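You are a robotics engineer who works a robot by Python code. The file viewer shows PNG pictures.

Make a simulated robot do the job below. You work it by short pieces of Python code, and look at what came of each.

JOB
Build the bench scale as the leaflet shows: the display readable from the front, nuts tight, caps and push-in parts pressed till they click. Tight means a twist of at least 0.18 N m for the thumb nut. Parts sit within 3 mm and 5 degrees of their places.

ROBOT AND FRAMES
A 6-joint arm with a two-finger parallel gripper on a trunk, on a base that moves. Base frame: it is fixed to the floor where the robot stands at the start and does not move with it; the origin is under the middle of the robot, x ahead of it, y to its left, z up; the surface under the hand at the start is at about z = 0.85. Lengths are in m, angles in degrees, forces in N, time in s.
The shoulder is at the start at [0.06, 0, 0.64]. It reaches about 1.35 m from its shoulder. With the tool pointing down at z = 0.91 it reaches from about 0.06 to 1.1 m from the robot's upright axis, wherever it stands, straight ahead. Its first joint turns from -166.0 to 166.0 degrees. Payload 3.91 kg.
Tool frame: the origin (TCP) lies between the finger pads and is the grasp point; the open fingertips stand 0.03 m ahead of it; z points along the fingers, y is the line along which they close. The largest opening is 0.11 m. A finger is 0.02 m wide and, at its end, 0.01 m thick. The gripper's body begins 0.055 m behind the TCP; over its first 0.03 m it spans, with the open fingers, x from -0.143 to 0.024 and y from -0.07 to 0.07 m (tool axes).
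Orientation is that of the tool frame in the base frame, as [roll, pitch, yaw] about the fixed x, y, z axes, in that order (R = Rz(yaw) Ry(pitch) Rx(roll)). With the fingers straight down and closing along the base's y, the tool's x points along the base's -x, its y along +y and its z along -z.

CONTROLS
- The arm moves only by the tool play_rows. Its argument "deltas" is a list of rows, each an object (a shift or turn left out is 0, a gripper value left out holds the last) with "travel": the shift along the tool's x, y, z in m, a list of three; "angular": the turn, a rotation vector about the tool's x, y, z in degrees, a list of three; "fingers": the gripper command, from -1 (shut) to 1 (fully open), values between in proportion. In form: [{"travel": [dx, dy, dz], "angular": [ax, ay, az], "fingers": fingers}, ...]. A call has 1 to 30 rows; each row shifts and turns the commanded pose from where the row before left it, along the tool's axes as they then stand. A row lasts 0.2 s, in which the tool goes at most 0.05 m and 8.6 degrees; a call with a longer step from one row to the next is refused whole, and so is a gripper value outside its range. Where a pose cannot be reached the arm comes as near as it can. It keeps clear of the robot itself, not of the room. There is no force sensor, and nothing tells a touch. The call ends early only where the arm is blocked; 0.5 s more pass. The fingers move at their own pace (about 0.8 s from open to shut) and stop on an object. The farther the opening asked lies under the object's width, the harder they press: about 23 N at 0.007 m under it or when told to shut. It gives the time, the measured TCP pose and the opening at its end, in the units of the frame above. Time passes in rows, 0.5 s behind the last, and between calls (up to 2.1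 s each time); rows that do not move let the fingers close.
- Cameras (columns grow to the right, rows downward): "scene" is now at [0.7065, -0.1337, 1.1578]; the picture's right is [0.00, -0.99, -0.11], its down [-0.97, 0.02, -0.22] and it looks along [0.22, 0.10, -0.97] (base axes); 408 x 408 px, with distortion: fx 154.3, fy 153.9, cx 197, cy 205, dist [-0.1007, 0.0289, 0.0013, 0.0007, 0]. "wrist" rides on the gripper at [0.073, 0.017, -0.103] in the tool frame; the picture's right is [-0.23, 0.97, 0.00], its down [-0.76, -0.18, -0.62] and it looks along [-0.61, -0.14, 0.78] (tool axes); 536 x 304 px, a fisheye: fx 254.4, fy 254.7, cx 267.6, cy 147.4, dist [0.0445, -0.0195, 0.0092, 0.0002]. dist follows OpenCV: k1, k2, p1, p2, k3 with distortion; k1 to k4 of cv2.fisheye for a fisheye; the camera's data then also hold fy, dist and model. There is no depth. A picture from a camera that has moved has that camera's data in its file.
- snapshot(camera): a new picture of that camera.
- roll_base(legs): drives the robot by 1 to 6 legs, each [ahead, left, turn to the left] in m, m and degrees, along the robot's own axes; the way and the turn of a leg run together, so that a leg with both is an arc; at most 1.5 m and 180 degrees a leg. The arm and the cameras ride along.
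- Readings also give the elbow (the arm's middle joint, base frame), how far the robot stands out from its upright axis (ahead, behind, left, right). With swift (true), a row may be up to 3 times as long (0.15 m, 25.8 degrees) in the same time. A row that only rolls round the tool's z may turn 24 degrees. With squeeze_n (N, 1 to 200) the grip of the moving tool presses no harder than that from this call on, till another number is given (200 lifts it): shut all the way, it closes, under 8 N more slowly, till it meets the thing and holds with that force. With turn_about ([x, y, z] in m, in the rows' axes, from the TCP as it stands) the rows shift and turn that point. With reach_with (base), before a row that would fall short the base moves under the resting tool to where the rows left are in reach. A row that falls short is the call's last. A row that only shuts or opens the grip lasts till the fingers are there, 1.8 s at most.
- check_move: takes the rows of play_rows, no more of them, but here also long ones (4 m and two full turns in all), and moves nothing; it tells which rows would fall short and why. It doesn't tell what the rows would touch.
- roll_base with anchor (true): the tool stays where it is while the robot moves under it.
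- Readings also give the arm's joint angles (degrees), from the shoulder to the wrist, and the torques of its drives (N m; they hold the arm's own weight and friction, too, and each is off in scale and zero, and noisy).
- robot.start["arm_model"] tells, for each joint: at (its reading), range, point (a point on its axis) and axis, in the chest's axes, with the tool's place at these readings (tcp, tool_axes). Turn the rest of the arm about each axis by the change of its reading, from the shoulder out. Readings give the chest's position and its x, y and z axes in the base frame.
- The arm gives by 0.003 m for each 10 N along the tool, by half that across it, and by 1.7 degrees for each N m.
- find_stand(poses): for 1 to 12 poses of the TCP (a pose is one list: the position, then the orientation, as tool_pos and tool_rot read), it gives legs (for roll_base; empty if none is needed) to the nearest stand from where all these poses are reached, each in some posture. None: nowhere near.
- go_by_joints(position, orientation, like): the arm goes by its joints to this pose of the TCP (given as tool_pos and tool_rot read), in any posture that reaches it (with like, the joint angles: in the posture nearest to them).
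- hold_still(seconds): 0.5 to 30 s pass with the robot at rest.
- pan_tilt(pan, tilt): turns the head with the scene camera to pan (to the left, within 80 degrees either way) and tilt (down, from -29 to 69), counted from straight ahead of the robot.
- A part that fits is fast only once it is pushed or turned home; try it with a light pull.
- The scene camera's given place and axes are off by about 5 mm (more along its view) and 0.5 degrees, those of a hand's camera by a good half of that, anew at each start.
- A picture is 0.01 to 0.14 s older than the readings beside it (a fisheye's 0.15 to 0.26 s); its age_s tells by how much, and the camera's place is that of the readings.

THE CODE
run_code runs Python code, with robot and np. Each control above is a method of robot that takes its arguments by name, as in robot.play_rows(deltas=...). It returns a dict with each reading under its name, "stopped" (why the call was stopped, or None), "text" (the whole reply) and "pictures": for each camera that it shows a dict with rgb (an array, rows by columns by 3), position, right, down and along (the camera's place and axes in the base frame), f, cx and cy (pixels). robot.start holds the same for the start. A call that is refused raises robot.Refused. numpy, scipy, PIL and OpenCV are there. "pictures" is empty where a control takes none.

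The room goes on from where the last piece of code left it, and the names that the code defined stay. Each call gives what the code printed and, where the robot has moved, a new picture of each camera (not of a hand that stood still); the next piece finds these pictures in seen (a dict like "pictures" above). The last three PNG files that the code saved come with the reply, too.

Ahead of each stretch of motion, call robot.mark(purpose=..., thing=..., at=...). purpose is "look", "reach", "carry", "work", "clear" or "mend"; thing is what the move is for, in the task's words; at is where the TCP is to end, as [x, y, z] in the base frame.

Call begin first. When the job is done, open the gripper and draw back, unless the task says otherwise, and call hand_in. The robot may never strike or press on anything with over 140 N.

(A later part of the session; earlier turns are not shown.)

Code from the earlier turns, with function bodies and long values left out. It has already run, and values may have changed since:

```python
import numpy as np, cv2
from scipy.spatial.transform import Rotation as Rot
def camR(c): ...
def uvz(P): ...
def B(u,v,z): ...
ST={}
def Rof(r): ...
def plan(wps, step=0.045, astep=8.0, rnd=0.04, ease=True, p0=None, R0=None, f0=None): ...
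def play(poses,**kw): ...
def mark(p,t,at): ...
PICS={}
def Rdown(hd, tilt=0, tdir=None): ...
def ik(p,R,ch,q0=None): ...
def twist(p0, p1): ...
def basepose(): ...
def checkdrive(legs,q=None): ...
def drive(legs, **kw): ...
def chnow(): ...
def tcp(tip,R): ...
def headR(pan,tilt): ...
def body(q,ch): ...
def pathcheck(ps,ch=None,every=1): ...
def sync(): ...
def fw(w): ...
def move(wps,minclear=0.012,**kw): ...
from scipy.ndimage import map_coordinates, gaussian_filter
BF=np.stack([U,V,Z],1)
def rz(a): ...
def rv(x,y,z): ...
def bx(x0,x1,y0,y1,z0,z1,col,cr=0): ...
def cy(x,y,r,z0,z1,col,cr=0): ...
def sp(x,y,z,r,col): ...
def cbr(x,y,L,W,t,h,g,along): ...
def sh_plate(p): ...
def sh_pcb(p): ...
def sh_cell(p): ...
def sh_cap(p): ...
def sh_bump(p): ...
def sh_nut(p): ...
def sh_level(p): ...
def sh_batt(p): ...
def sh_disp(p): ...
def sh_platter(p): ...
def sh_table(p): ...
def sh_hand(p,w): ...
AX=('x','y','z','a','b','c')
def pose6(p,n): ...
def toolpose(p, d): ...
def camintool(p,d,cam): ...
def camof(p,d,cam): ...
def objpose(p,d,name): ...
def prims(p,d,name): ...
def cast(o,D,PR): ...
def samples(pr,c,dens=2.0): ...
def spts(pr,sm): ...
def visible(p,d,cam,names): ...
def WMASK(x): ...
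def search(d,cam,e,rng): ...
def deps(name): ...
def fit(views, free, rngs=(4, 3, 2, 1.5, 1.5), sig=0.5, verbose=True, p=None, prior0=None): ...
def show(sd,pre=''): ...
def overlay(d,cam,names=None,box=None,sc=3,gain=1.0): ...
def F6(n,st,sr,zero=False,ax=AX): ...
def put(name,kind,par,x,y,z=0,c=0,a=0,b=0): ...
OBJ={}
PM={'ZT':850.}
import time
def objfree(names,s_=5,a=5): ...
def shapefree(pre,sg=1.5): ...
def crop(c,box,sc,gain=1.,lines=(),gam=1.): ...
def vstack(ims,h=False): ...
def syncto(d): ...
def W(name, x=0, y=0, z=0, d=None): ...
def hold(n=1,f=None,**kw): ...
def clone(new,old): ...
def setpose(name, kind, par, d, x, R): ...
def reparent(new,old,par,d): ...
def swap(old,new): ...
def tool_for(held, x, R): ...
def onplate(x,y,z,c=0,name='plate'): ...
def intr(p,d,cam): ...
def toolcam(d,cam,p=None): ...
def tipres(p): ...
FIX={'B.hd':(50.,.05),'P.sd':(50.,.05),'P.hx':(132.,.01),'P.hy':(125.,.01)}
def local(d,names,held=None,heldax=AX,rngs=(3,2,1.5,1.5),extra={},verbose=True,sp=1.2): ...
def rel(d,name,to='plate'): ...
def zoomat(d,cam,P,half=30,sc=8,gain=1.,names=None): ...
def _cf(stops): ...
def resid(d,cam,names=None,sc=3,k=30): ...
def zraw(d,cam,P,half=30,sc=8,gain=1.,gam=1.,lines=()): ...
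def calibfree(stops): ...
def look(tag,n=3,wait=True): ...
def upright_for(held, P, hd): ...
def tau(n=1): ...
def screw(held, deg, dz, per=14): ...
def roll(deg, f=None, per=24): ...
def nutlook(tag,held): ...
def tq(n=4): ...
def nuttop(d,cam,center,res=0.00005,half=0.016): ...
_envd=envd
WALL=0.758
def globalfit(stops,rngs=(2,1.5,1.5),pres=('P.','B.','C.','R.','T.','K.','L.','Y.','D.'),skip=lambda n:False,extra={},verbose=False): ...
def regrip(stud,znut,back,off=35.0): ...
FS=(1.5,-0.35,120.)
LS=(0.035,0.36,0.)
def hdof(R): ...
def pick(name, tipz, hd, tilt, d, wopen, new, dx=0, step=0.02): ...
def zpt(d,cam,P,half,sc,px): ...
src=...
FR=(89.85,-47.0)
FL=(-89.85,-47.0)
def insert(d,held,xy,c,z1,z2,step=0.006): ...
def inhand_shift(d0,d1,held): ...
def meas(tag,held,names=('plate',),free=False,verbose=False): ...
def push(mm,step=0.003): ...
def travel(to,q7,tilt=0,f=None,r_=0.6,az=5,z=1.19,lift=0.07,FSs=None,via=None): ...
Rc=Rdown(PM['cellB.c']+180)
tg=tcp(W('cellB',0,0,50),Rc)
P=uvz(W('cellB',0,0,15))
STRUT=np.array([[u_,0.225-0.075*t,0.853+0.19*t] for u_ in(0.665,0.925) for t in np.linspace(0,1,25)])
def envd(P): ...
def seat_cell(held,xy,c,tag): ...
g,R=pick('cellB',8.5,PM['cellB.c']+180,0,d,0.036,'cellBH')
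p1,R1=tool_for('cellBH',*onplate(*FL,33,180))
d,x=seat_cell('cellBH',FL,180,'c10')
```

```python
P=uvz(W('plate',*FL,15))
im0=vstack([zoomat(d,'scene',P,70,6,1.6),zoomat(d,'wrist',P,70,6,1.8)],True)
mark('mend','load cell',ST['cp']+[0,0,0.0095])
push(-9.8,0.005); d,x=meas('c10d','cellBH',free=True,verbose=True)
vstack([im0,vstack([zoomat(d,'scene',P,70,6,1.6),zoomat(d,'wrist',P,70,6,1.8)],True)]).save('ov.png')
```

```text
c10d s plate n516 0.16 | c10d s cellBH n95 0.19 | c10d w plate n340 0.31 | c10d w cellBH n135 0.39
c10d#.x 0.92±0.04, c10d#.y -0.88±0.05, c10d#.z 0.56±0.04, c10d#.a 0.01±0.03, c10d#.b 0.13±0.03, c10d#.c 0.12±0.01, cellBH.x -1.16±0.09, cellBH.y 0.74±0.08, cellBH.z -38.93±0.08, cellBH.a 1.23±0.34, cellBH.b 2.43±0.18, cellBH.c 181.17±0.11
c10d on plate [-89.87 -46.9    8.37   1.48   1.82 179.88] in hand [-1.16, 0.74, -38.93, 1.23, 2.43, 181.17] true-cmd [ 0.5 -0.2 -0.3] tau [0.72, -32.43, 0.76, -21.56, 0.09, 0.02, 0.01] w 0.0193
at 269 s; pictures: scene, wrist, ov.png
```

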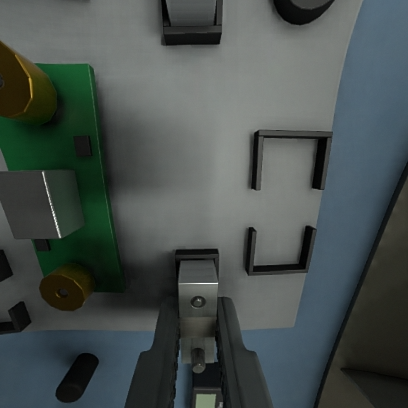

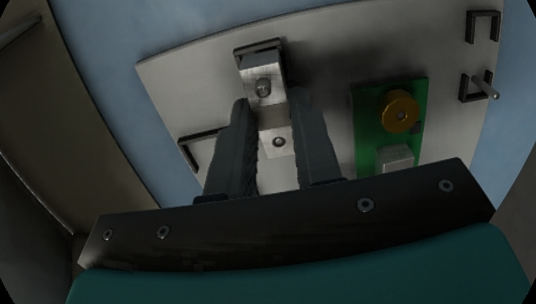

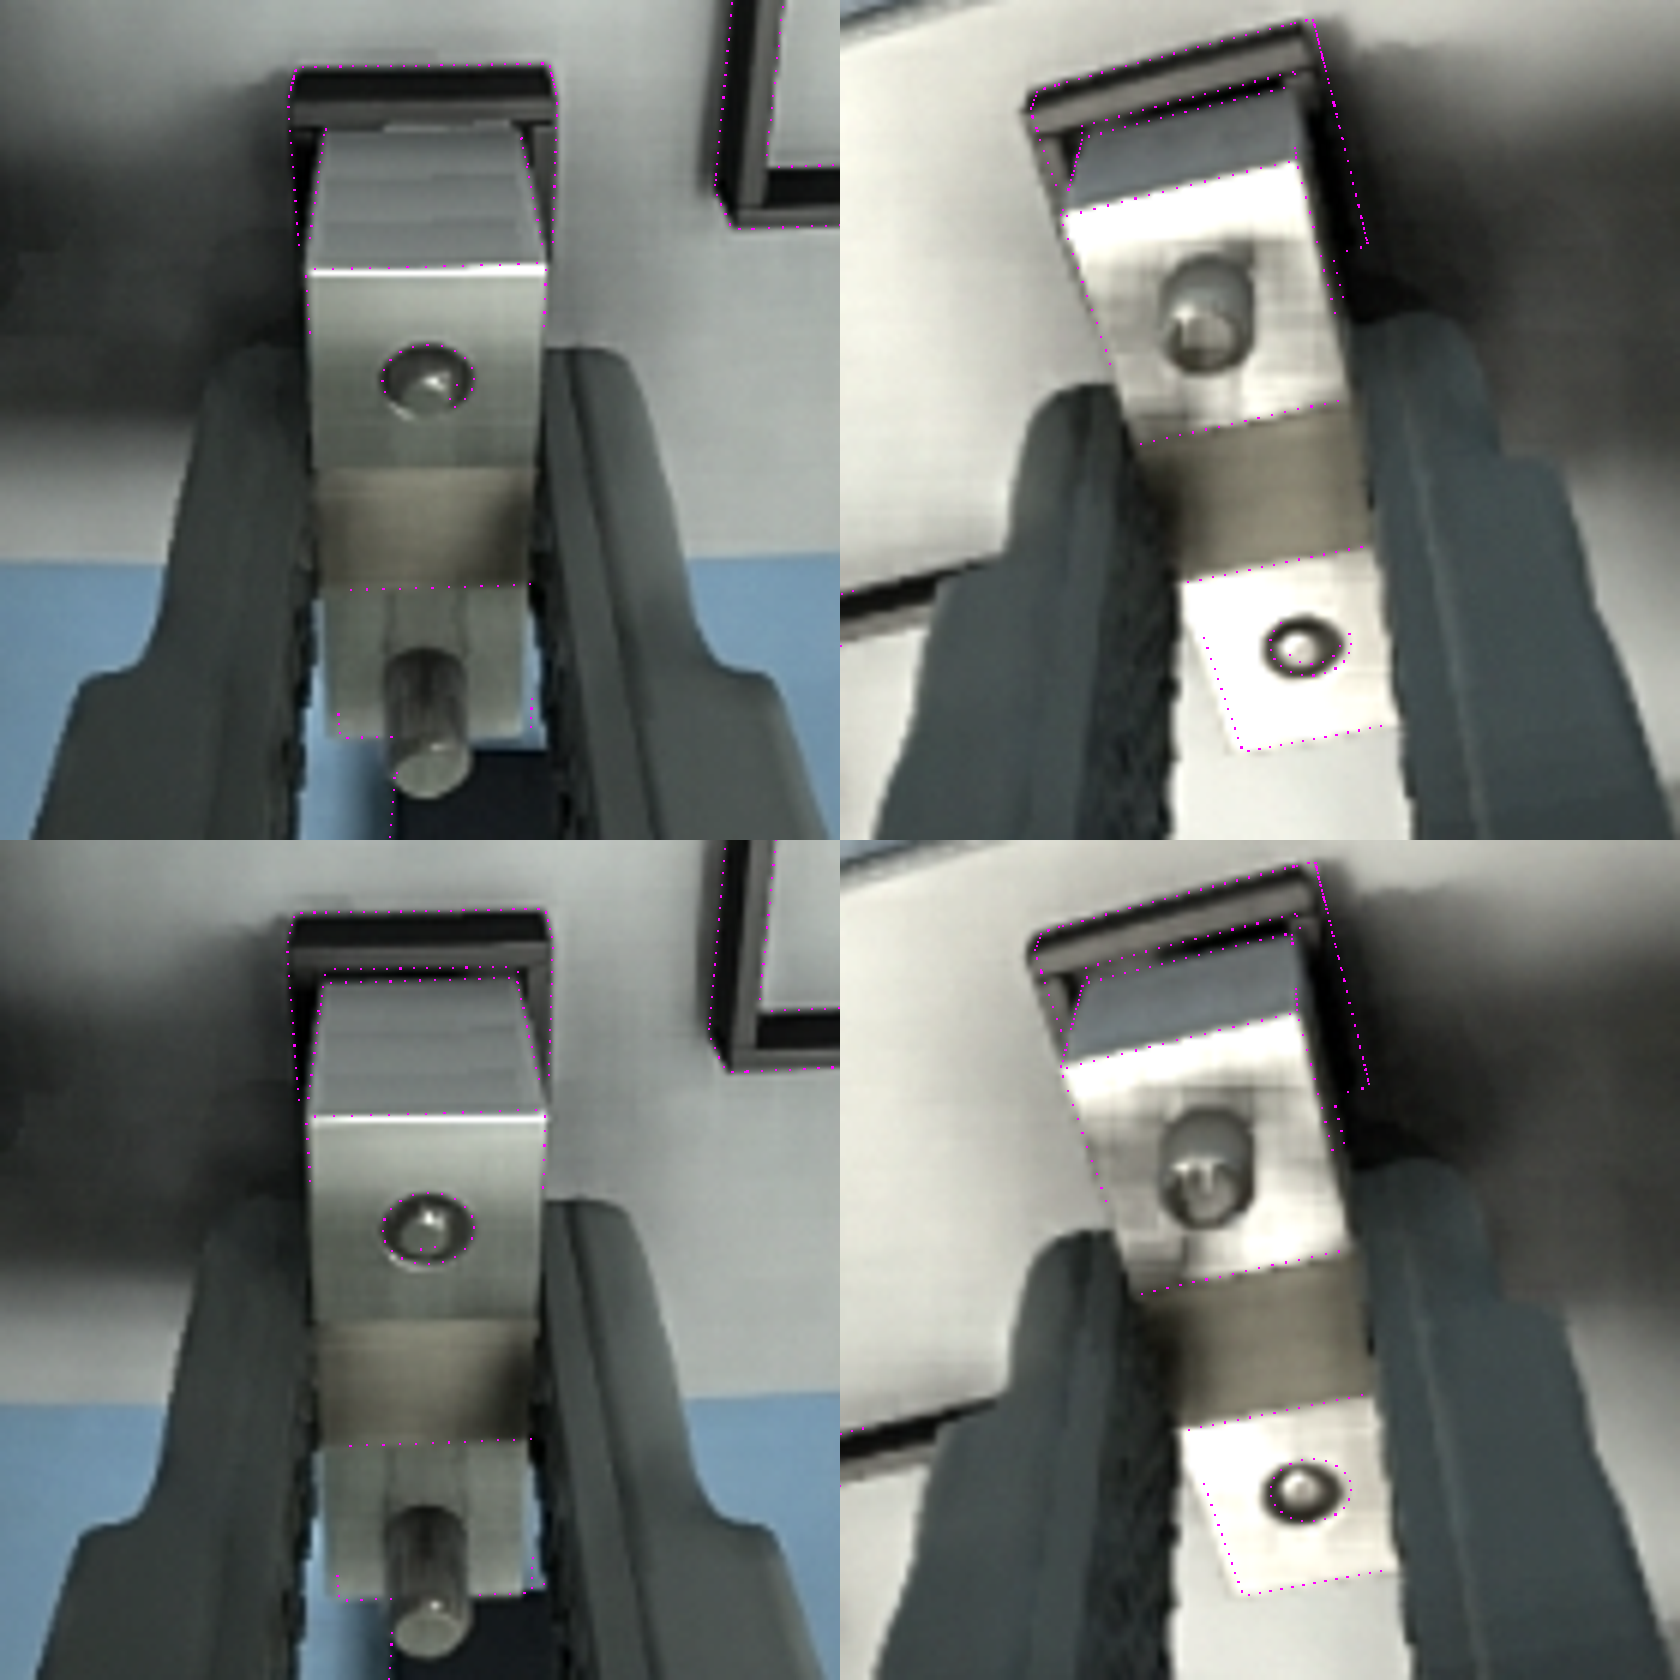

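```python
def infit(d,held,names=('plate',),verbose=False,rngs=(3,2,1.5,1.5)):
    kind=OBJ[held][0]; ex={held+'.x':1.5,held+'.z':1.5,held+'.b':1.5,held+'.y':(0.,.06),held+'.a':(0.,.15)}; PM[held+'.y']=0.; PM[held+'.a']=0.
    if kind in('cap','bump','level','nut'): ex[held+'.y']=(0.,.15); ex[held+'.a']=(0.,.5)
    else: c0=round(PM[held+'.c']/90)*90.; PM[held+'.c']=c0; ex[held+'.c']=(c0,.05)
    return local(d,list(names)+[held],None,sp=2,extra=ex,verbose=verbose,rngs=rngs)
def meas(tag,held,names=('plate',),free=False,verbose=False):
    d=look(tag)
    if free: infit(d,held,names,verbose)
    else: local(d,list(names),None,sp=2,verbose=verbose)
    x=rel(d,held); tp=BF@toolpose(PM,d)[0]
    print(tag,'on plate',x,'in hand',[round(float(PM[held+'.'+a]),2) for a in AX],'true-cmd',(uvz(tp-ST['cp'])*1000).round(1),'tau',d['r']['joint torques'],'w',d['r']['grip_width']); return d,x
infit(d,'cellBH',verbose=True); print(rel(d,'cellBH'))
vstack([zoomat(d,'scene',P,70,5,1.6),zoomat(d,'wrist',P,70,5,1.2)],True).save('ov.png')
```

```text
c10d s plate n513 0.16 | c10d s cellBH n73 0.31 | c10d w plate n340 0.30 | c10d w cellBH n122 0.28
c10d#.x 0.92±0.04, c10d#.y -0.89±0.05, c10d#.z 0.56±0.04, c10d#.a 0.01±0.03, c10d#.b 0.13±0.03, c10d#.c 0.12±0.01, cellBH.x -1.15±0.09, cellBH.z -38.95±0.08, cellBH.b 2.32±0.16, cellBH.y 0.04±0.05, cellBH.a 0.00±0.14, cellBH.c 180.00±0.05
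[-89.87 -47.62   8.35   0.26   1.74 178.68]
at 269 s; pictures: ov.png
```

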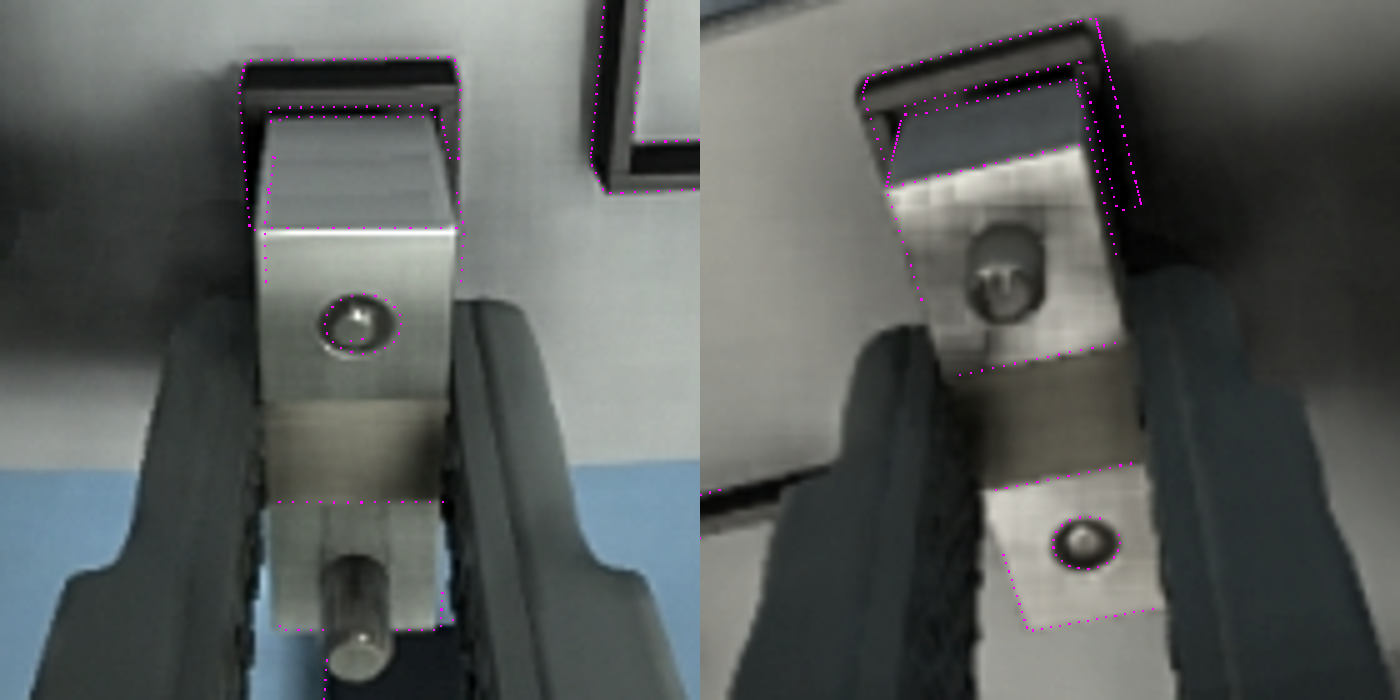

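```python
def fingermid(d):
    o=[]
    g=d['scene']['rgb'].astype(float).mean(2)
    for y0,y1,xl,xr in((310,325,(150,172),(228,250)),(380,400,(118,142),(258,282))):
        prof=g[y0:y1]; gx=np.abs(np.gradient(gaussian_filter(prof,(0,.8)),axis=1)); m=[]
        for row in gx:
            e=[]
            for a_,b_ in(xl,xr):
                j=a_+row[a_:b_].argmax(); e.append(j+.5*(row[j-1]-row[j+1])/(row[j-1]-2*row[j]+row[j+1]))
            m.append(np.mean(e))
        o.append(round(float(np.median(m)),2))
    return o
for t_ in('pcb2','nB2','nB5','nA1','b2','b4','c1','c3','c6','c7','c8','c10a','c10b','c10c','c10d'):
    x_=PICS[t_]; r_=x_['r']; R_=Rof(r_); print(t_,r_['head pan, tilt'],fingermid(x_),np.degrees(Rot.from_matrix(headR(0,15).T@R_.T@camR(x_['scene'])).as_rotvec()).round(2),r_['grip_width'])
vstack([vstack([crop(PICS[t_]['scene'],(130,285,270,408),4,1.6) for t_ in('c6','c10a','c10d')],True),vstack([crop(PICS[t_]['wrist'],(200,70,340,200),4,1.8) for t_ in('c6','c10a','c10d')],True)]).save('ov.png')
```

```text
pcb2 [0.0, 15.0] [198.2, 201.54] [-0.09  0.02  0.02] 0.0229
nB2 [0.0, 15.0] [199.46, 201.5] [ 0.02 -0.04 -0.1 ] 0.0233
nB5 [0.0, 15.0] [198.18, 201.56] [-0.09  0.05 -0.05] 0.0233
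nA1 [0.0, 15.0] [199.63, 201.34] [-0.04  0.02  0.02] 0.0249
b2 [0.0, 15.0] [198.64, 199.3] [0.   0.01 0.01] 0.025
b4 [0.0, 15.0] [198.7, 200.2] [-0.    0.07  0.01] 0.025
c1 [0.0, 15.0] [199.68, 201.75] [ 0.01 -0.   -0.03] 0.0192
c3 [0.0, 15.0] [199.62, 201.7] [ 0.02 -0.06 -0.09] 0.0193
c6 [0.0, 15.0] [199.75, 201.57] [-0.04  0.01  0.05] 0.0192
c7 [0.0, 15.0] [194.72, 196.12] [0.05 0.03 0.05] 0.0192
c8 [0.0, 15.0] [199.66, 196.06] [ 0.01  0.01 -0.03] 0.0192
c10a [0.0, 15.0] [197.06, 198.21] [-0.14  0.02  0.15] 0.019
c10b [0.0, 15.0] [197.16, 198.12] [-0.    0.04  0.06] 0.019
c10c [0.0, 15.0] [197.19, 198.18] [-0.    0.03  0.03] 0.0193
c10d [0.0, 15.0] [197.14, 198.13] [ 0.05  0.06 -0.04] 0.0193
at 269 s; pictures: ov.png
```

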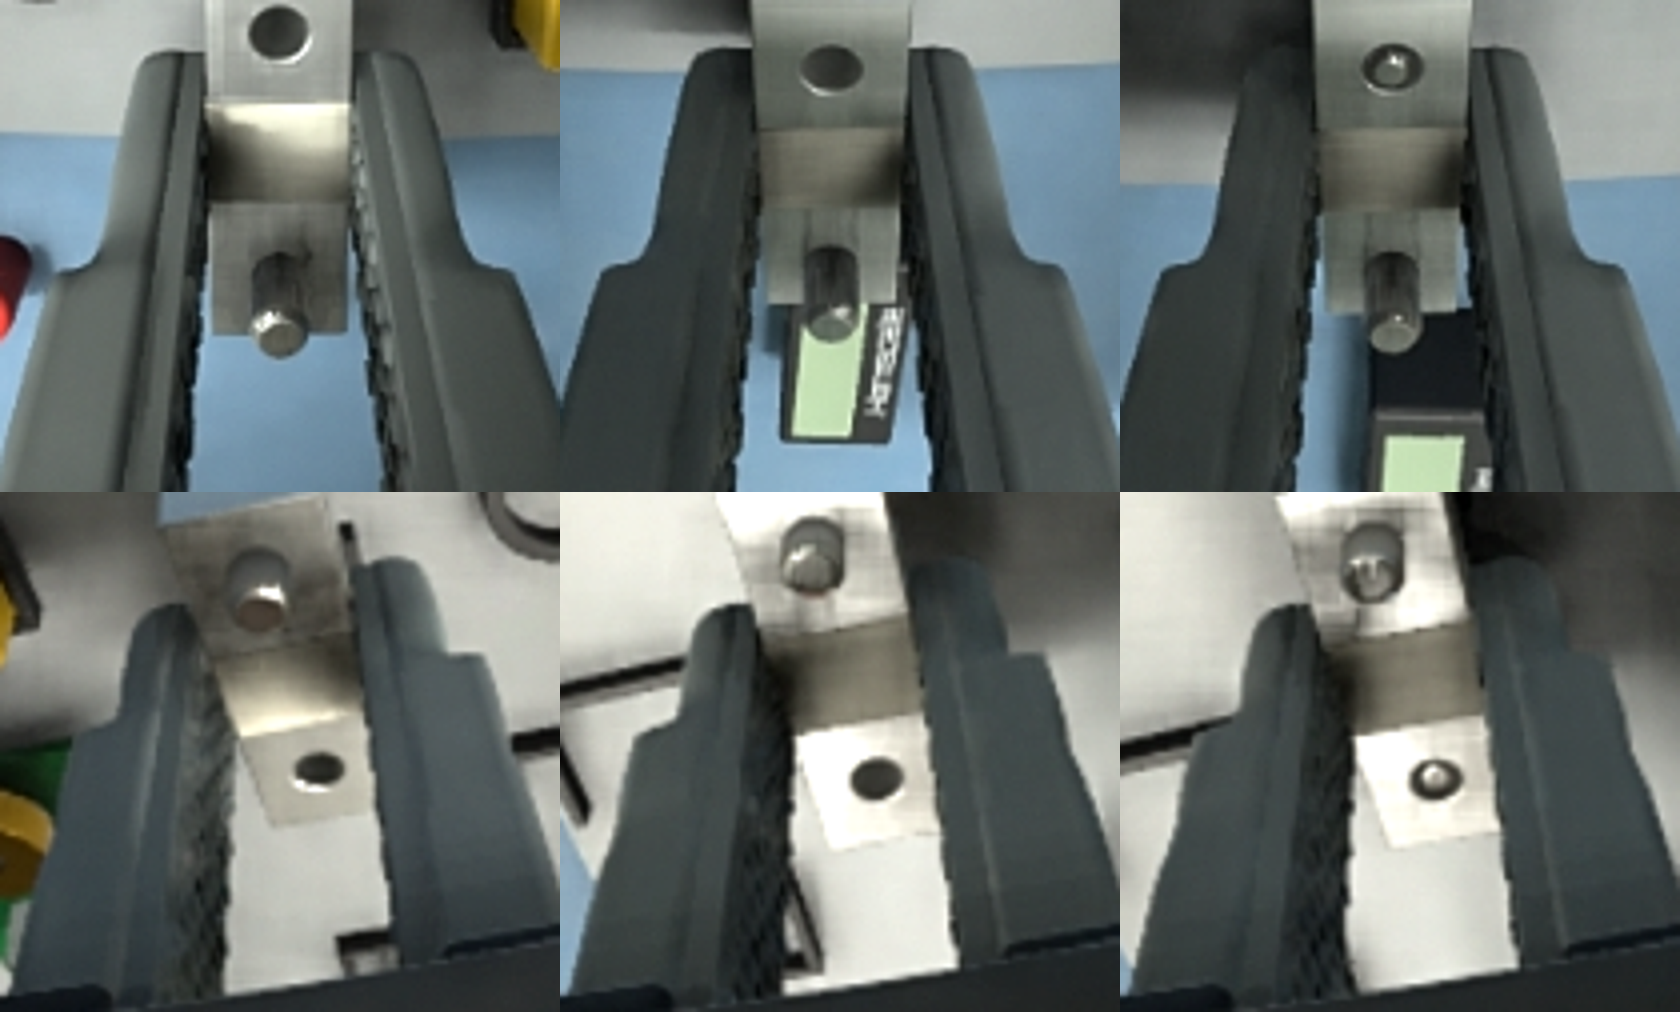

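```python
src=src.replace("H=d.get('H'); H=headR(*d['r']['head pan, tilt']) if H is None else H","pt=d['r']['head pan, tilt']; H=headR(pt[0]+p.get(d['tag']+'#.p',0),pt[1]+p.get(d['tag']+'#.t',0))")
exec(src); open('vis.py','w').write(src)
EXTRA=[(tipres,('F.','sc.','wc.','hp.','h0%','pcb0#.p','pcb0#.t'))]
_cf2=calibfree
def calibfree(stops):
    fr=_cf2(stops)
    for x in stops: fr.update({x['tag']+'#.p':(0.,.3),x['tag']+'#.t':(0.,.08)})
    return fr
def local(d,names,held=None,heldax=AX,rngs=(3,2,1.5,1.5),extra={},verbose=True,sp=1.5):
    t=d['tag']; fr=F6(t+'#',sp,.15,True); fr.update({t+'#.p':(0.,.4),t+'#.t':(0.,.05)})
    if held: fr.update(F6(held,1,1,ax=heldax))
    fr.update(extra)
    sd=fit([(d,cam,names+([held] if held else [])) for cam in('scene','wrist')],fr,rngs=rngs,verbose=verbose)
    if verbose: show(sd)
    return sd
STOPS=[PICS[k] for k in('S0','F0','pcb0','pcb3','L1c','nB2','nB4','nB5','nB6','nA0','nA1','nA7','b0','b2','c0','c1','c4','c6','c9','c10a')]
t0=time.time(); FIX['P.ph']=(28.,.01)
sd=globalfit(STOPS,rngs=(2.5,2,1.5,1.5),skip=lambda n:n.startswith('nut') or n in('cellCH','cellDH','cellBH','battH'),extra=FIX); print(time.time()-t0)
show(sd,('sc.','wc.','F.','ZT','P.','C.','R.','K.','D.','pcbP','plate.')); print(tipres(PM).round(1)); print({x['tag']:(round(float(PM[x['tag']+'#.p']),2),round(float(PM[x['tag']+'#.t']),2)) for x in STOPS})
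infit(d,'cellBH',verbose=True); print(rel(d,'cellBH'))
P=uvz(W('plate',*FL,15))
vstack([zoomat(d,'scene',P,70,5,1.6),zoomat(d,'wrist',P,70,5,1.2)],True).save('ov.png')
```

```text
62.10127925872803
sc.x -1.79±0.50, sc.y 1.06±0.49, sc.z -7.80±0.51, sc.a 0.03±0.08, sc.b 0.36±0.09, sc.c -0.19±0.08, wc.x -2.90±0.20, wc.y -3.33±0.18, wc.z 3.17±0.37, wc.a 0.22±0.05, wc.b -0.15±0.08, wc.c 0.16±0.05, ZT 849.56±0.41, F.x 9.30±0.14, F.y 0.69±0.13, F.z 30.02±0.28, sc.f -0.12±0.05, sc.g 0.01±0.02, sc.u -0.32±0.07, sc.v -0.55±0.08, sc.k -0.01±0.02, wc.f 0.03±0.07, wc.g -0.13±0.04, wc.u -0.59±0.35, wc.v -0.48±0.17, wc.k -0.06±0.04, plate.x 851.32±0.28, plate.y 420.31±0.30, plate.c 4.01±0.05, pcbP.x -19.67±0.02, pcbP.y 28.05±0.08, pcbP.c 0.14±0.02, pcbP.z 5.92±0.19, P.hx 132.00±0.01, P.hy 125.00±0.01, P.t 9.84±0.06, P.yF -47.09±0.10, P.yB 102.81±0.09, P.cx 89.92±0.07, P.cL 30.64±0.03, P.cW 10.67±0.01, P.w 2.82±0.01, P.h 6.46±0.02, P.g 12.16±0.02, P.po 17.96±0.03, P.pr 2.98±0.01, P.ph 28.00±0.01, P.sx -20.01±0.08, P.sd 50.01±0.05, P.sy 28.00±0.01, P.oh 6.00±0.01, P.sr 2.80±0.01, P.sh 24.22±0.20, P.bx 89.93±0.07, P.by 27.84±0.08, P.bL 24.54±0.03, P.bW 13.54±0.02, P.bg 12.19±0.04, P.dx -29.95±0.03, P.dy -100.04±0.13, P.dL 40.57±0.04, P.dW 17.56±0.02, P.dg 12.16±0.03, P.rx 79.95±0.07, P.ry -100.04±0.13, P.ro 16.44±0.02, P.ri 12.17±0.03, P.rh 5.62±0.04, P.or 6.00±0.01, C.L 29.84±0.05, C.W 9.82±0.02, C.H 19.44±0.07, C.b 7.67±0.03, C.e 0.16±0.03, C.ho 18.00±0.16, C.hr 3.71±0.10, C.po 19.51±1.00, C.pr 3.50±1.00, C.ph 7.75±1.00, R.r 7.70±0.04, R.h 12.59±0.12, K.r 10.82±0.03, K.h 18.43±0.09, D.L 39.20±0.06, D.W 16.17±0.05, D.H 19.58±0.07, D.a 33.79±0.06, D.y0 -4.08±0.06, D.y1 12.77±0.06
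[-0.3 -0.2 -0.1  0.2  0.9 -0.2 -1.1  0.1 -0.2  0.9  1.2 -0.4 -0.1  0.1]
{'S0': (-0.07, 0.03), 'F0': (-0.01, 0.0), 'pcb0': (0.07, -0.01), 'pcb3': (-0.02, -0.03), 'L1c': (-0.01, -0.01), 'nB2': (0.06, 0.04), 'nB4': (0.08, 0.04), 'nB5': (-0.2, -0.06), 'nB6': (0.08, -0.06), 'nA0': (-0.18, 0.06), 'nA1': (0.06, 0.04), 'nA7': (-0.13, -0.15), 'b0': (0.02, 0.08), 'b2': (-0.01, 0.23), 'c0': (0.05, 0.01), 'c1': (0.04, -0.07), 'c4': (0.12, -0.07), 'c6': (0.04, -0.07), 'c9': (-0.09, -0.09), 'c10a': (-0.19, 0.07)}
c10d s plate n515 0.12 | c10d s cellBH n103 0.19 | c10d w plate n343 0.16 | c10d w cellBH n119 0.28
c10d#.x 0.63±0.04, c10d#.y -0.45±0.04, c10d#.z 0.11±0.05, c10d#.a 0.15±0.03, c10d#.b -0.18±0.04, c10d#.c 0.10±0.01, c10d#.p -0.21±0.01, c10d#.t 0.09±0.02, cellBH.x -1.29±0.09, cellBH.z -38.79±0.08, cellBH.b 2.42±0.15, cellBH.y 0.13±0.04, cellBH.a -0.08±0.13, cellBH.c 180.01±0.05
[-89.89 -46.86   8.11   0.3    1.52 178.72]
at 269 s; pictures: ov.png
```

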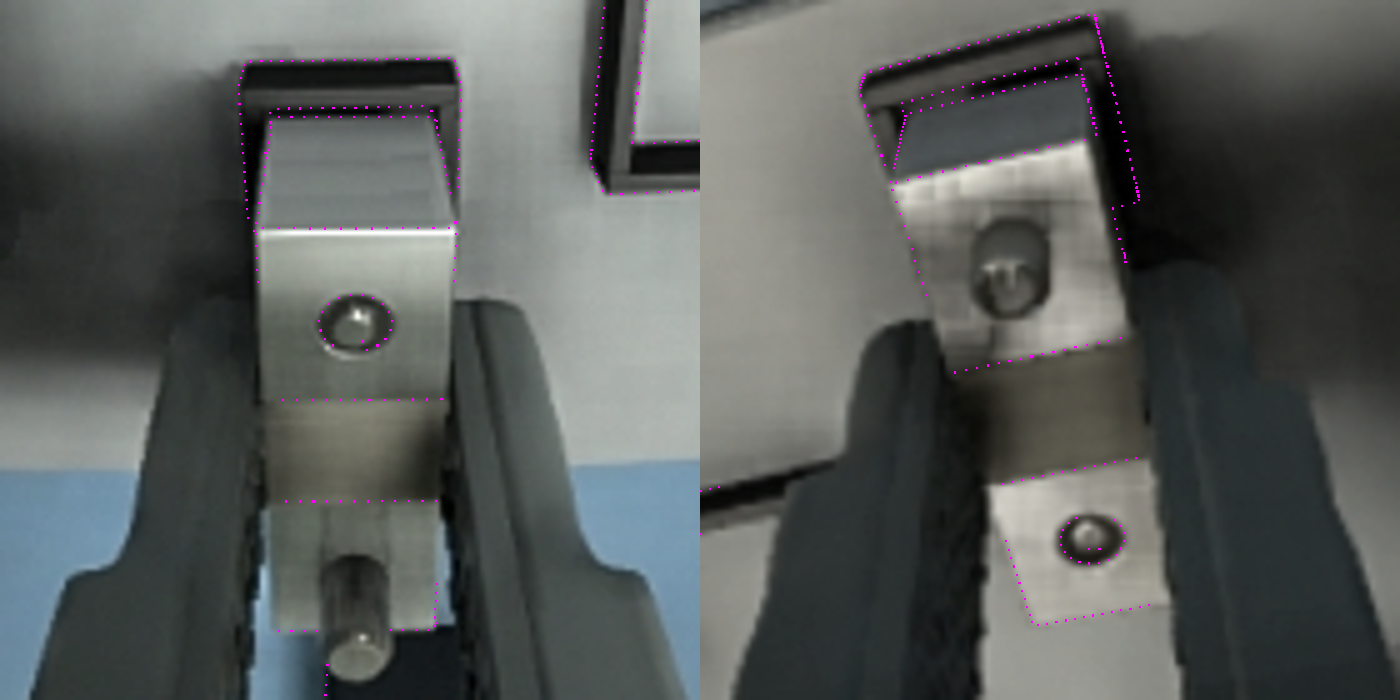

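```python
def local(d,names,held=None,heldax=AX,rngs=(3,2,1.5,1.5),extra={},verbose=True,sp=1.5):
    t=d['tag']; fr=F6(t+'#',sp,.12,True); fr.update({t+'#.p':(0.,.25),t+'#.t':(0.,.12)})
    if held: fr.update(F6(held,1,1,ax=heldax))
    fr.update(extra)
    sd=fit([(d,cam,names+([held] if held else [])) for cam in('scene','wrist')],fr,rngs=rngs,verbose=verbose)
    if verbose: show(sd)
    return sd
BR=(89.92,102.8); FR=(89.92,-47.1); BL=(-89.92,102.8); FL=(-89.92,-47.1)
mark('carry','load cell',ST['cp']-[0,0,0.009])
insert(d,'cellBH',FL,180,8.5,3,step=0.003); d,x=meas('c10e','cellBH',free=True)
if x[2]<4.5: insert(d,'cellBH',FL,180,2.5,-1.5,step=0.003); d,x=meas('c10f','cellBH',free=True)
```

```text
rows 4 ikerr 0.0000 {'leaf': (104, 'wrist'), 'table': (66, 'head'), 'wall': (316, 'grip')} q5 71.0 71.0 q6 -4.0 -4.0
c10e on plate [ -90.55  -47.02    3.23   -0.17   -0.02 -179.99] in hand [-1.33, 0.1, -38.75, -0.08, 2.53, 180.02] true-cmd [-0.7  0.2  0.2] tau [0.64, -32.12, 0.34, -21.07, 0.06, -0.07, 0.01] w 0.0193
rows 4 ikerr 0.0000 {'leaf': (104, 'wrist'), 'table': (62, 'head'), 'wall': (316, 'grip')} q5 70.0 71.0 q6 -4.0 -4.0
c10f on plate [ -89.79  -47.11   -0.05   -0.29    0.2  -180.  ] in hand [-1.34, 0.09, -38.75, -0.11, 2.6, 180.02] true-cmd [0.2 0.2 1.5] tau [0.65, -29.41, 0.91, -19.1, 0.16, 0.07, 0.06] w 0.0193
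at 272 s; pictures: scene, wrist
```

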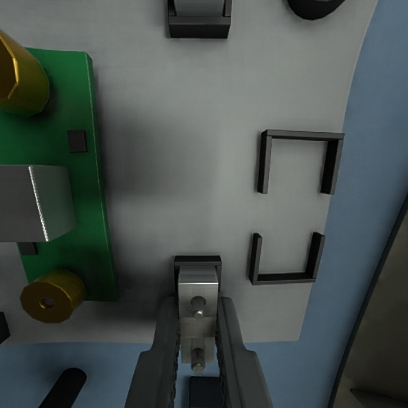

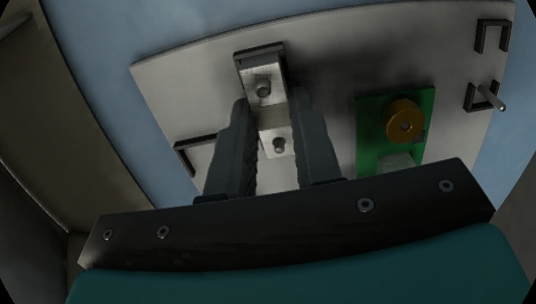

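```python
put('cellFL','cell','plate',*FL,0.,c=180); swap('cellBH','cellFL')
mark('clear','load cell',ST['cp']+[0,0,0.06]); hold(1,fw(0.036))
Rc=Rdown(PM['cellA.c']+180); tg=tcp(W('cellA',0,0,50),Rc); mark('reach','load cell',tcp(W('cellA',0,0,8.5),Rc))
r=move([(ST['cp']+[0,0,0.06],),(B(0.63,0.45,0.95),Rdown(-70)),(tg,Rc,fw(0.042))],rnd=0.035,astep=13,swift=True)
d=look('c11'); local(d,['cellA','disp','capA','bumpA','plate'],extra=objfree(['cellA'],3,3),sp=2,rngs=(5,4,3,2,1.5))
P=uvz(W('cellA',0,0,15))
vstack([zoomat(d,'scene',P,50,5,1.2),zoomat(d,'wrist',P,50,5,1.3)],True).save('ov.png')
```

```text
rows 12 ikerr 0.0000 {'leaf': (99, 'grip'), 'table': (88, 'head'), 'wall': (186, 'wcam')} q5 73.0 77.0 q6 -4.0 136.0
t 275.7 stopped None uvz [0.5354 0.4856 0.9304] rot [-180.0, 0.4, 32.4] w 0.0411
  q [-15.3, -12.3, 0.0, 116.8, -0.3, 75.6, 136.8] tau [1.23, -11.22, 0.65, -20.82, 0.01, 0.2, -0.03] err mm [0.4 1.7 0.8] deg [-0.21  0.34 -0.04]
c11 s cellA n160 0.20 | c11 s disp n79 0.11 | c11 s capA n57 0.21 | c11 s bumpA n40 0.15 | c11 s plate n62 0.08 | c11 w cellA n195 0.25 | c11 w disp n222 0.13 | c11 w capA n16 0.10 | c11 w plate n30 0.26
c11#.x 0.93±0.08, c11#.y -1.12±0.11, c11#.z -0.98±0.12, c11#.a 0.06±0.04, c11#.b -0.02±0.03, c11#.c -0.14±0.02, c11#.p 0.00±0.01, c11#.t -0.04±0.02, cellA.x 535.87±0.08, cellA.y 483.70±0.10, cellA.c 58.70±0.14
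at 276 s; pictures: scene, wrist, ov.png
```

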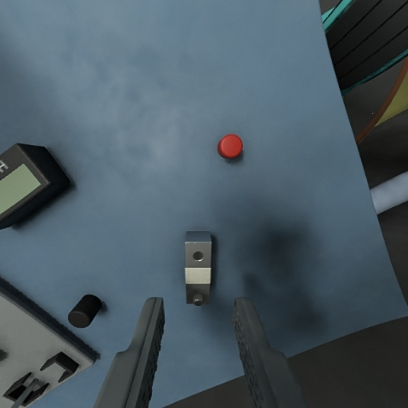

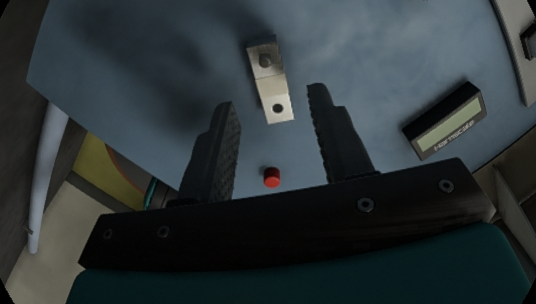

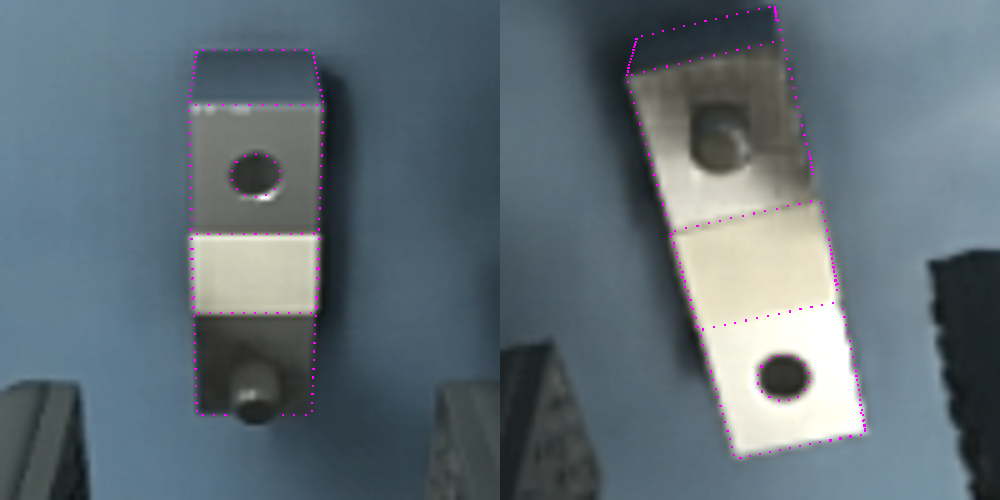

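```python
g,R=pick('cellA',8.5,PM['cellA.c']+180,0,d,0.036,'cellAH')
p1,R1=tool_for('cellAH',*onplate(*BL,33,180)); mark('carry','load cell',p1-[0,0,0.033])
r=move([(g+[0,0,0.065],Rdown(244)),(B(0.69,0.51,0.955),Rdown(340)),(p1+[0,0,0.02],R1),(p1,R1)],rnd=0.035,astep=12,swift=True)
d,x=meas('c12a','cellAH',free=True)
insert(d,'cellAH',BL,180,31.5,9); d,x=meas('c12b','cellAH',free=True)
if abs(x[2]-9)<1.6:
    insert(d,'cellAH',BL,180,8,-1.3,step=0.004); d,x=meas('c12c','cellAH',free=True)
```

```text
rows 4 ikerr 0.0000 {'leaf': (198, 'head'), 'table': (50, 'head'), 'wall': (188, 'wcam')} q5 71.0 74.0 q6 136.0 136.0
t 277.4 stopped None uvz [0.5363 0.484  0.8879] rot [-179.8, -0.1, 32.4] w 0.0362
  q [-14.9, -11.5, 0.0, 120.5, 0.2, 71.0, 136.2] tau [0.76, -12.05, 0.62, -20.3, -0.1, 0.21, 0.01] err mm [ 0.5  0.1 -0.2] deg [0.22 0.02 0.  ]
gripped 0.0191 [0.0, 0.0, -38.5, -0.0, 0.0, -180.0]
rows 13 ikerr 0.0000 {'leaf': (166, 'head'), 'table': (76, 'head'), 'wall': (155, 'wcam')} q5 74.0 78.0 q6 9.0 134.0
t 281.6 stopped None uvz [0.754  0.519  0.9313] rot [-179.8, 0.2, 157.9] w 0.019
  q [-13.1, 8.4, 0.0, 94.8, -0.2, 76.4, 9.1] tau [1.21, -33.83, 0.5, -21.4, -0.06, 0.14, -0.01] err mm [0.7 2.4 0.4] deg [-0.26 -0.11  0.19]
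c12a on plate [ -90.68  103.06   32.71   -0.13   -0.04 -179.81] in hand [-0.03, 0.04, -39.58, -0.04, 0.28, -179.98] true-cmd [-1.   0.2  0.8] tau [0.75, -33.44, 0.5, -22.16, 0.06, 0.11, -0.04] w 0.019
rows 6 ikerr 0.0000 {'leaf': (234, 'fore'), 'table': (70, 'head'), 'wall': (166, 'grip')} q5 74.0 76.0 q6 9.0 9.0
c12b on plate [ -89.71  102.46    9.03    0.26    0.12 -179.81] in hand [-0.12, 0.08, -39.58, -0.08, 0.35, -179.96] true-cmd [ 0.4 -0.6  0. ] tau [1.11, -33.53, 0.46, -21.35, 0.06, 0.06, 0.01] w 0.019
rows 5 ikerr 0.0000 {'leaf': (232, 'fore'), 'table': (60, 'head'), 'wall': (166, 'grip')} q5 73.0 74.0 q6 9.0 9.0
c12c on plate [-89.98 102.85   0.04  -0.19   0.58 179.66] in hand [-0.28, 0.07, -39.48, -0.11, 0.66, -179.95] true-cmd [0.3 0.2 1.2] tau [1.21, -31.33, 0.04, -19.93, -0.19, 0.02, -0.05] w 0.019
at 286 s; pictures: scene, wrist
```

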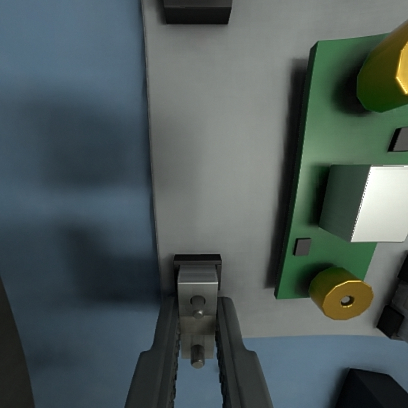

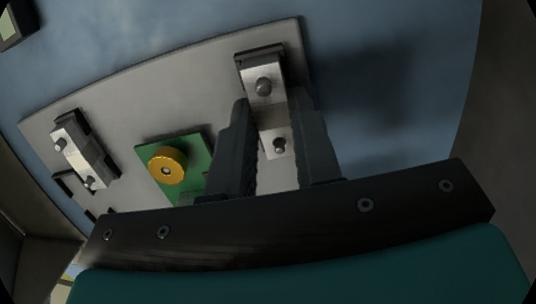

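```python
put('cellBL','cell','plate',*BL,0.,c=180); swap('cellAH','cellBL')
mark('clear','load cell',ST['cp']+[0,0,0.06]); hold(1,fw(0.036))
Rc=Rdown(4); tg=tcp(W('capA',0,0,38),Rc); mark('reach','red cap',tcp(W('capA',0,0,3.5),Rc))
r=move([(ST['cp']+[0,0,0.05],),(tg+[0,0,0.02],Rc),(tg,Rc,fw(0.034))],rnd=0.035)
d=look('r0'); ex=objfree(['capA'],3,3); ex.update(shapefree('R.',.5)); local(d,['capA','disp','bumpA','plate'],extra=ex,sp=2,rngs=(5,4,3,2,1.5))
P=uvz(W('capA',0,0,6))
vstack([zoomat(d,'scene',P,22,12,1.2),zoomat(d,'wrist',P,22,12,1.3)],True).save('ov.png')
```

```text
rows 10 ikerr 0.0000 {'leaf': (162, 'grip'), 'table': (79, 'head'), 'wall': (166, 'grip')} q5 75.0 78.0 q6 3.0 9.0
t 289.9 stopped None uvz [0.4668 0.4141 0.9183] rot [180.0, -0.4, 157.3] w 0.0341
  q [-7.6, -20.4, 0.0, 124.3, 0.0, 76.5, 4.0] tau [1.03, -3.32, 0.55, -21.45, 0.12, 0.0, 0.03] err mm [1.2 1.8 0.7] deg [ 0.15  0.37 -0.4 ]
r0 s capA n52 0.09 | r0 s disp n115 0.23 | r0 w capA n63 0.12
r0#.x -0.93±0.35, r0#.y 0.14±0.32, r0#.z 1.74±0.31, r0#.a -0.03±0.11, r0#.b -0.05±0.11, r0#.c 0.04±0.10, r0#.p -0.27±0.04, r0#.t 0.01±0.08, capA.x 465.93±0.27, capA.y 412.41±0.31, R.r 7.78±0.06, R.h 12.52±0.28
at 290 s; pictures: scene, wrist, ov.png
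```

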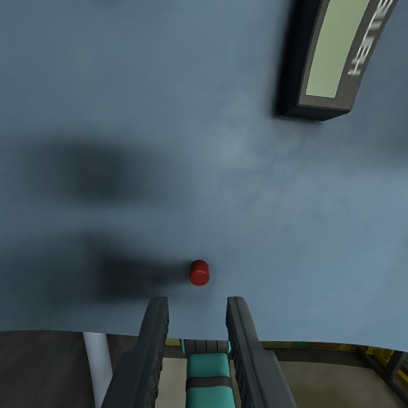

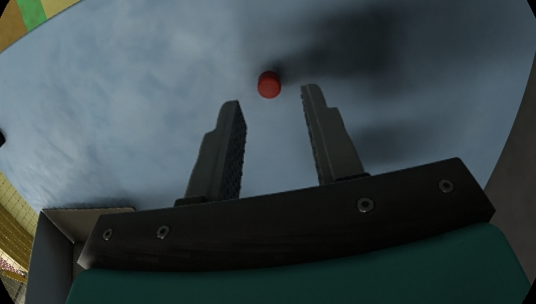

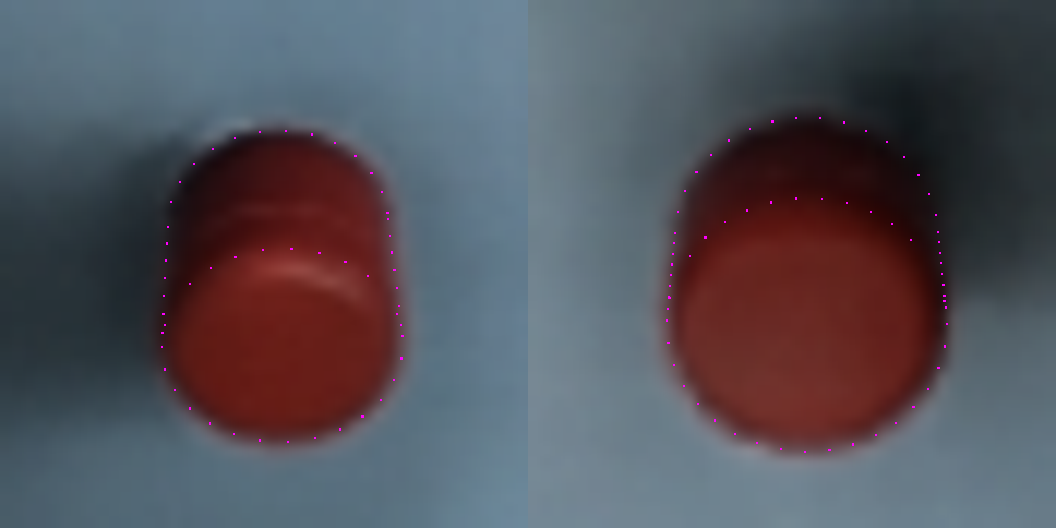

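```python
POST={k:(np.sign(v[0])*(89.92-17.96),v[1]) for k,v in dict(BL=BL,FL=FL,BR=BR,FR=FR).items()}
def round_for(held,xy,z,hd,tilt=0):
    # tool pose that holds a round part upright at plate point xy,z
    R=Rdown(hd,tilt); t,Q=pose6(PM,held); M=R@np.diag([-1.,1,-1]); ax_=M@Q[:,2]; v=np.cross(ax_,[0,0,1.]); C=Rot.from_rotvec(v).as_matrix()
    return W('plate',*xy,z)-C@M@t, C@R
g,R=pick('capA',3.0,4,0,d,0.03,'capAH'); PM['capAH.c']=0.
p1,R1=round_for('capAH',POST['BL'],33,4); mark('carry','red cap',p1-[0,0,0.013])
r=move([(g+[0,0,0.065],),(p1+[0,0,0.02],R1),(p1,R1)],rnd=0.035)
d,x=meas('r1','capAH',('plate','pcbP'),free=True,verbose=True); print(POST['BL'])
P=uvz(W('plate',*POST['BL'],33))
vstack([zoomat(d,'scene',P,40,9,1.3),zoomat(d,'wrist',P,40,9,1.3)],True).save('ov.png')
```

```text
rows 3 ikerr 0.0000 {'leaf': (174, 'grip'), 'table': (44, 'head'), 'wall': (269, 'grip')} q5 72.0 75.0 q6 3.0 4.0
t 291.6 stopped None uvz [0.4663 0.4131 0.8806] rot [-180.0, 0.2, 157.9] w 0.0302
  q [-7.3, -19.8, 0.0, 127.9, 0.0, 71.7, 3.3] tau [1.14, -3.38, 0.51, -20.56, 0.07, 0.02, -0.04] err mm [ 0.7  0.4 -2. ] deg [-0.08 -0.19  0.2 ]
gripped 0.015 [-0.0, -0.0, -33.0, -0.0, 0.0, -4.0]
rows 10 ikerr 0.0000 {'leaf': (162, 'grip'), 'table': (70, 'head'), 'wall': (165, 'grip')} q5 75.0 78.0 q6 3.0 9.0
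t 294.6 stopped None uvz [0.7718 0.5193 0.9259] rot [-179.9, 0.1, 157.9] w 0.015
  q [-12.8, 10.3, 0.0, 93.0, -0.1, 76.4, 8.8] tau [0.34, -34.84, 0.76, -20.87, 0.16, 0.0, -0.06] err mm [0.2 1.6 0.5] deg [-0.13 -0.05  0.2 ]
r1 s plate n294 0.16 | r1 s pcbP n168 0.16 | r1 s capAH n25 0.33 | r1 w plate n381 0.19 | r1 w pcbP n85 0.27 | r1 w capAH n31 0.16
r1#.x 0.02±0.06, r1#.y -0.61±0.05, r1#.z -0.75±0.08, r1#.a 0.03±0.03, r1#.b 0.03±0.04, r1#.c -0.08±0.02, r1#.p -0.19±0.01, r1#.t 0.08±0.02, capAH.x -0.42±0.15, capAH.z -31.54±0.11, capAH.b 0.24±1.10, capAH.y 0.04±0.11, capAH.a -0.01±0.48
r1 on plate [-72.63 103.63  34.01   0.02   0.16   0.11] in hand [-0.42, 0.04, -31.54, -0.01, 0.24, 0.0] true-cmd [-0.3  0.7 -0.4] tau [0.86, -34.37, 0.84, -21.07, 0.06, 0.03, -0.02] w 0.015
(np.float64(-71.96000000000001), 102.8)
at 295 s; pictures: scene, wrist, ov.png
```

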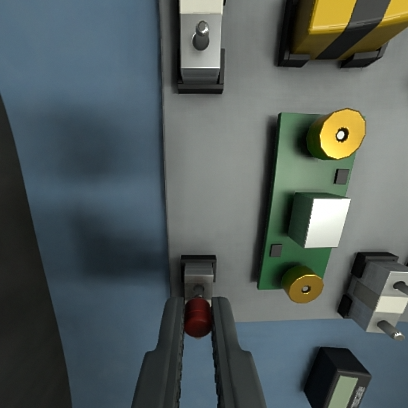

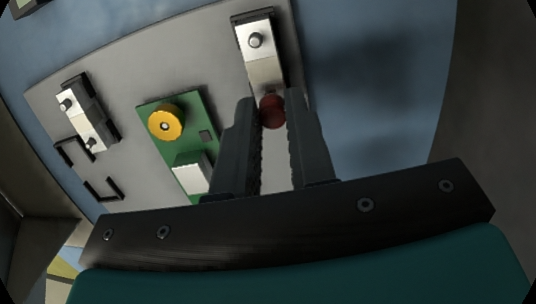

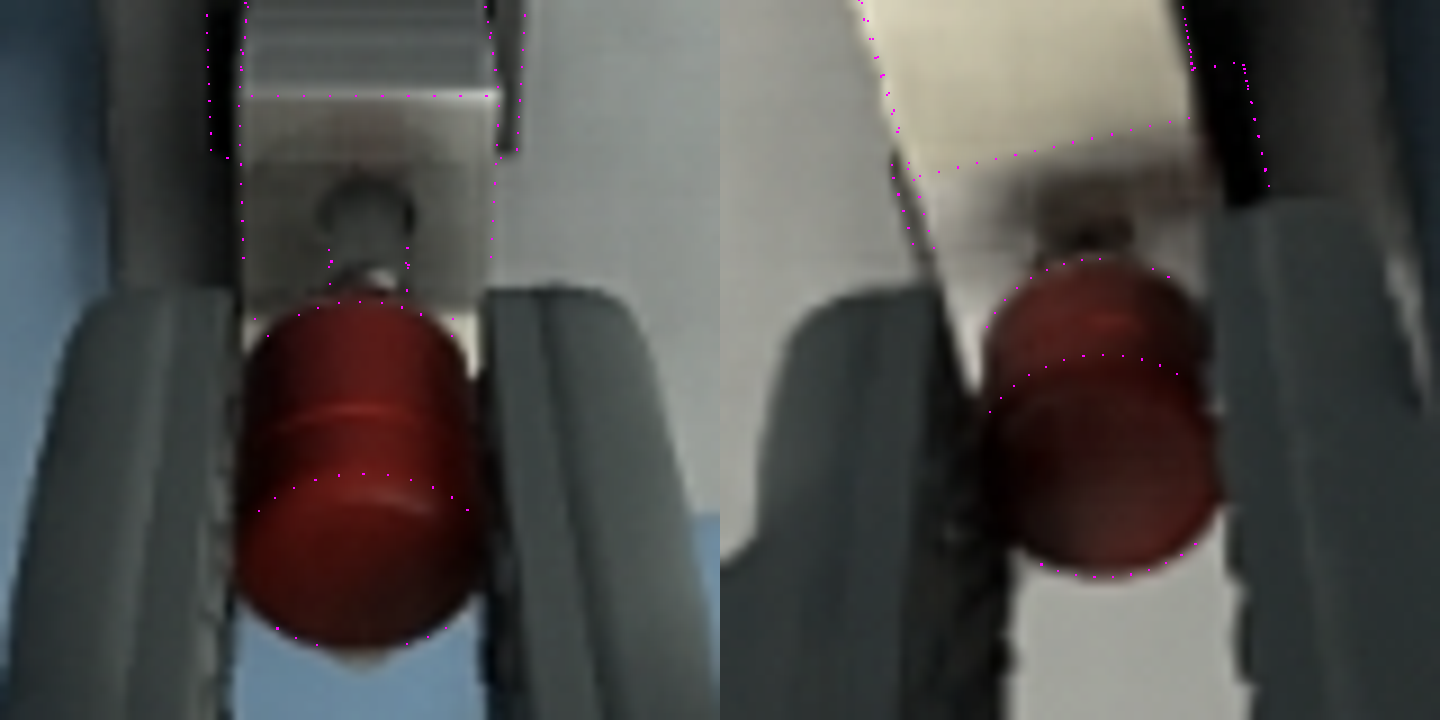

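```python
def rinsert(d,held,xy,z1,z2,hd,tilt=0,step=0.004):
    syncto(d); p1,R1=round_for(held,xy,z1,hd,tilt); p2,_=round_for(held,xy,z2,hd,tilt)
    ps=plan([(p1,R1)],step=0.004,ease=False); ps+=plan([(p2,R1)],step=step,p0=p1,R0=R1)
    pathcheck(ps,every=3); return play(ps)
PM['capAH.b']=0.
rinsert(d,'capAH',POST['BL'],31,22.5,4)
d,x=meas('r2','capAH',('plate','pcbP'))
```

```text
rows 5 ikerr 0.0000 {'leaf': (233, 'fore'), 'table': (75, 'head'), 'wall': (165, 'grip')} q5 75.0 76.0 q6 9.0 9.0
r2 on plate [-71.84 102.08  23.29   0.07  -0.1    0.11] in hand [-0.42, 0.04, -31.54, -0.01, 0.0, 0.0] true-cmd [ 0.1 -0.8  0.8] tau [1.84, -34.95, 0.29, -21.84, -0.29, -0.07, 0.06] w 0.015
at 298 s; pictures: scene, wrist
```

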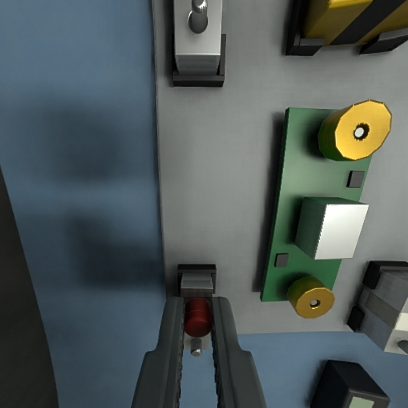

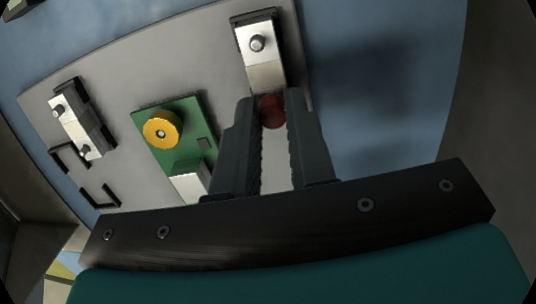

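```python
mark('work','red cap',ST['cp']-[0,0,0.004])
rinsert(d,'capAH',POST['BL'],22.5,15.5,4,step=0.003)
d,x=meas('r3','capAH',('plate','pcbP'),free=True)
P=uvz(W('plate',*POST['BL'],26))
vstack([zoomat(d,'scene',P,40,7,1.3),zoomat(d,'wrist',P,40,7,1.3)],True).save('ov.png')
```

```text
rows 5 ikerr 0.0000 {'leaf': (232, 'fore'), 'table': (68, 'head'), 'wall': (165, 'grip')} q5 75.0 75.0 q6 9.0 9.0
r3 on plate [-72.15 102.54  20.18   0.07   0.29   0.1 ] in hand [-0.53, 0.04, -31.48, -0.04, 0.32, 0.0] true-cmd [-0.1 -0.3  4.6] tau [2.59, -24.55, 0.56, -15.47, -0.51, -0.71, -0.02] w 0.0149
at 299 s; pictures: scene, wrist, ov.png
```

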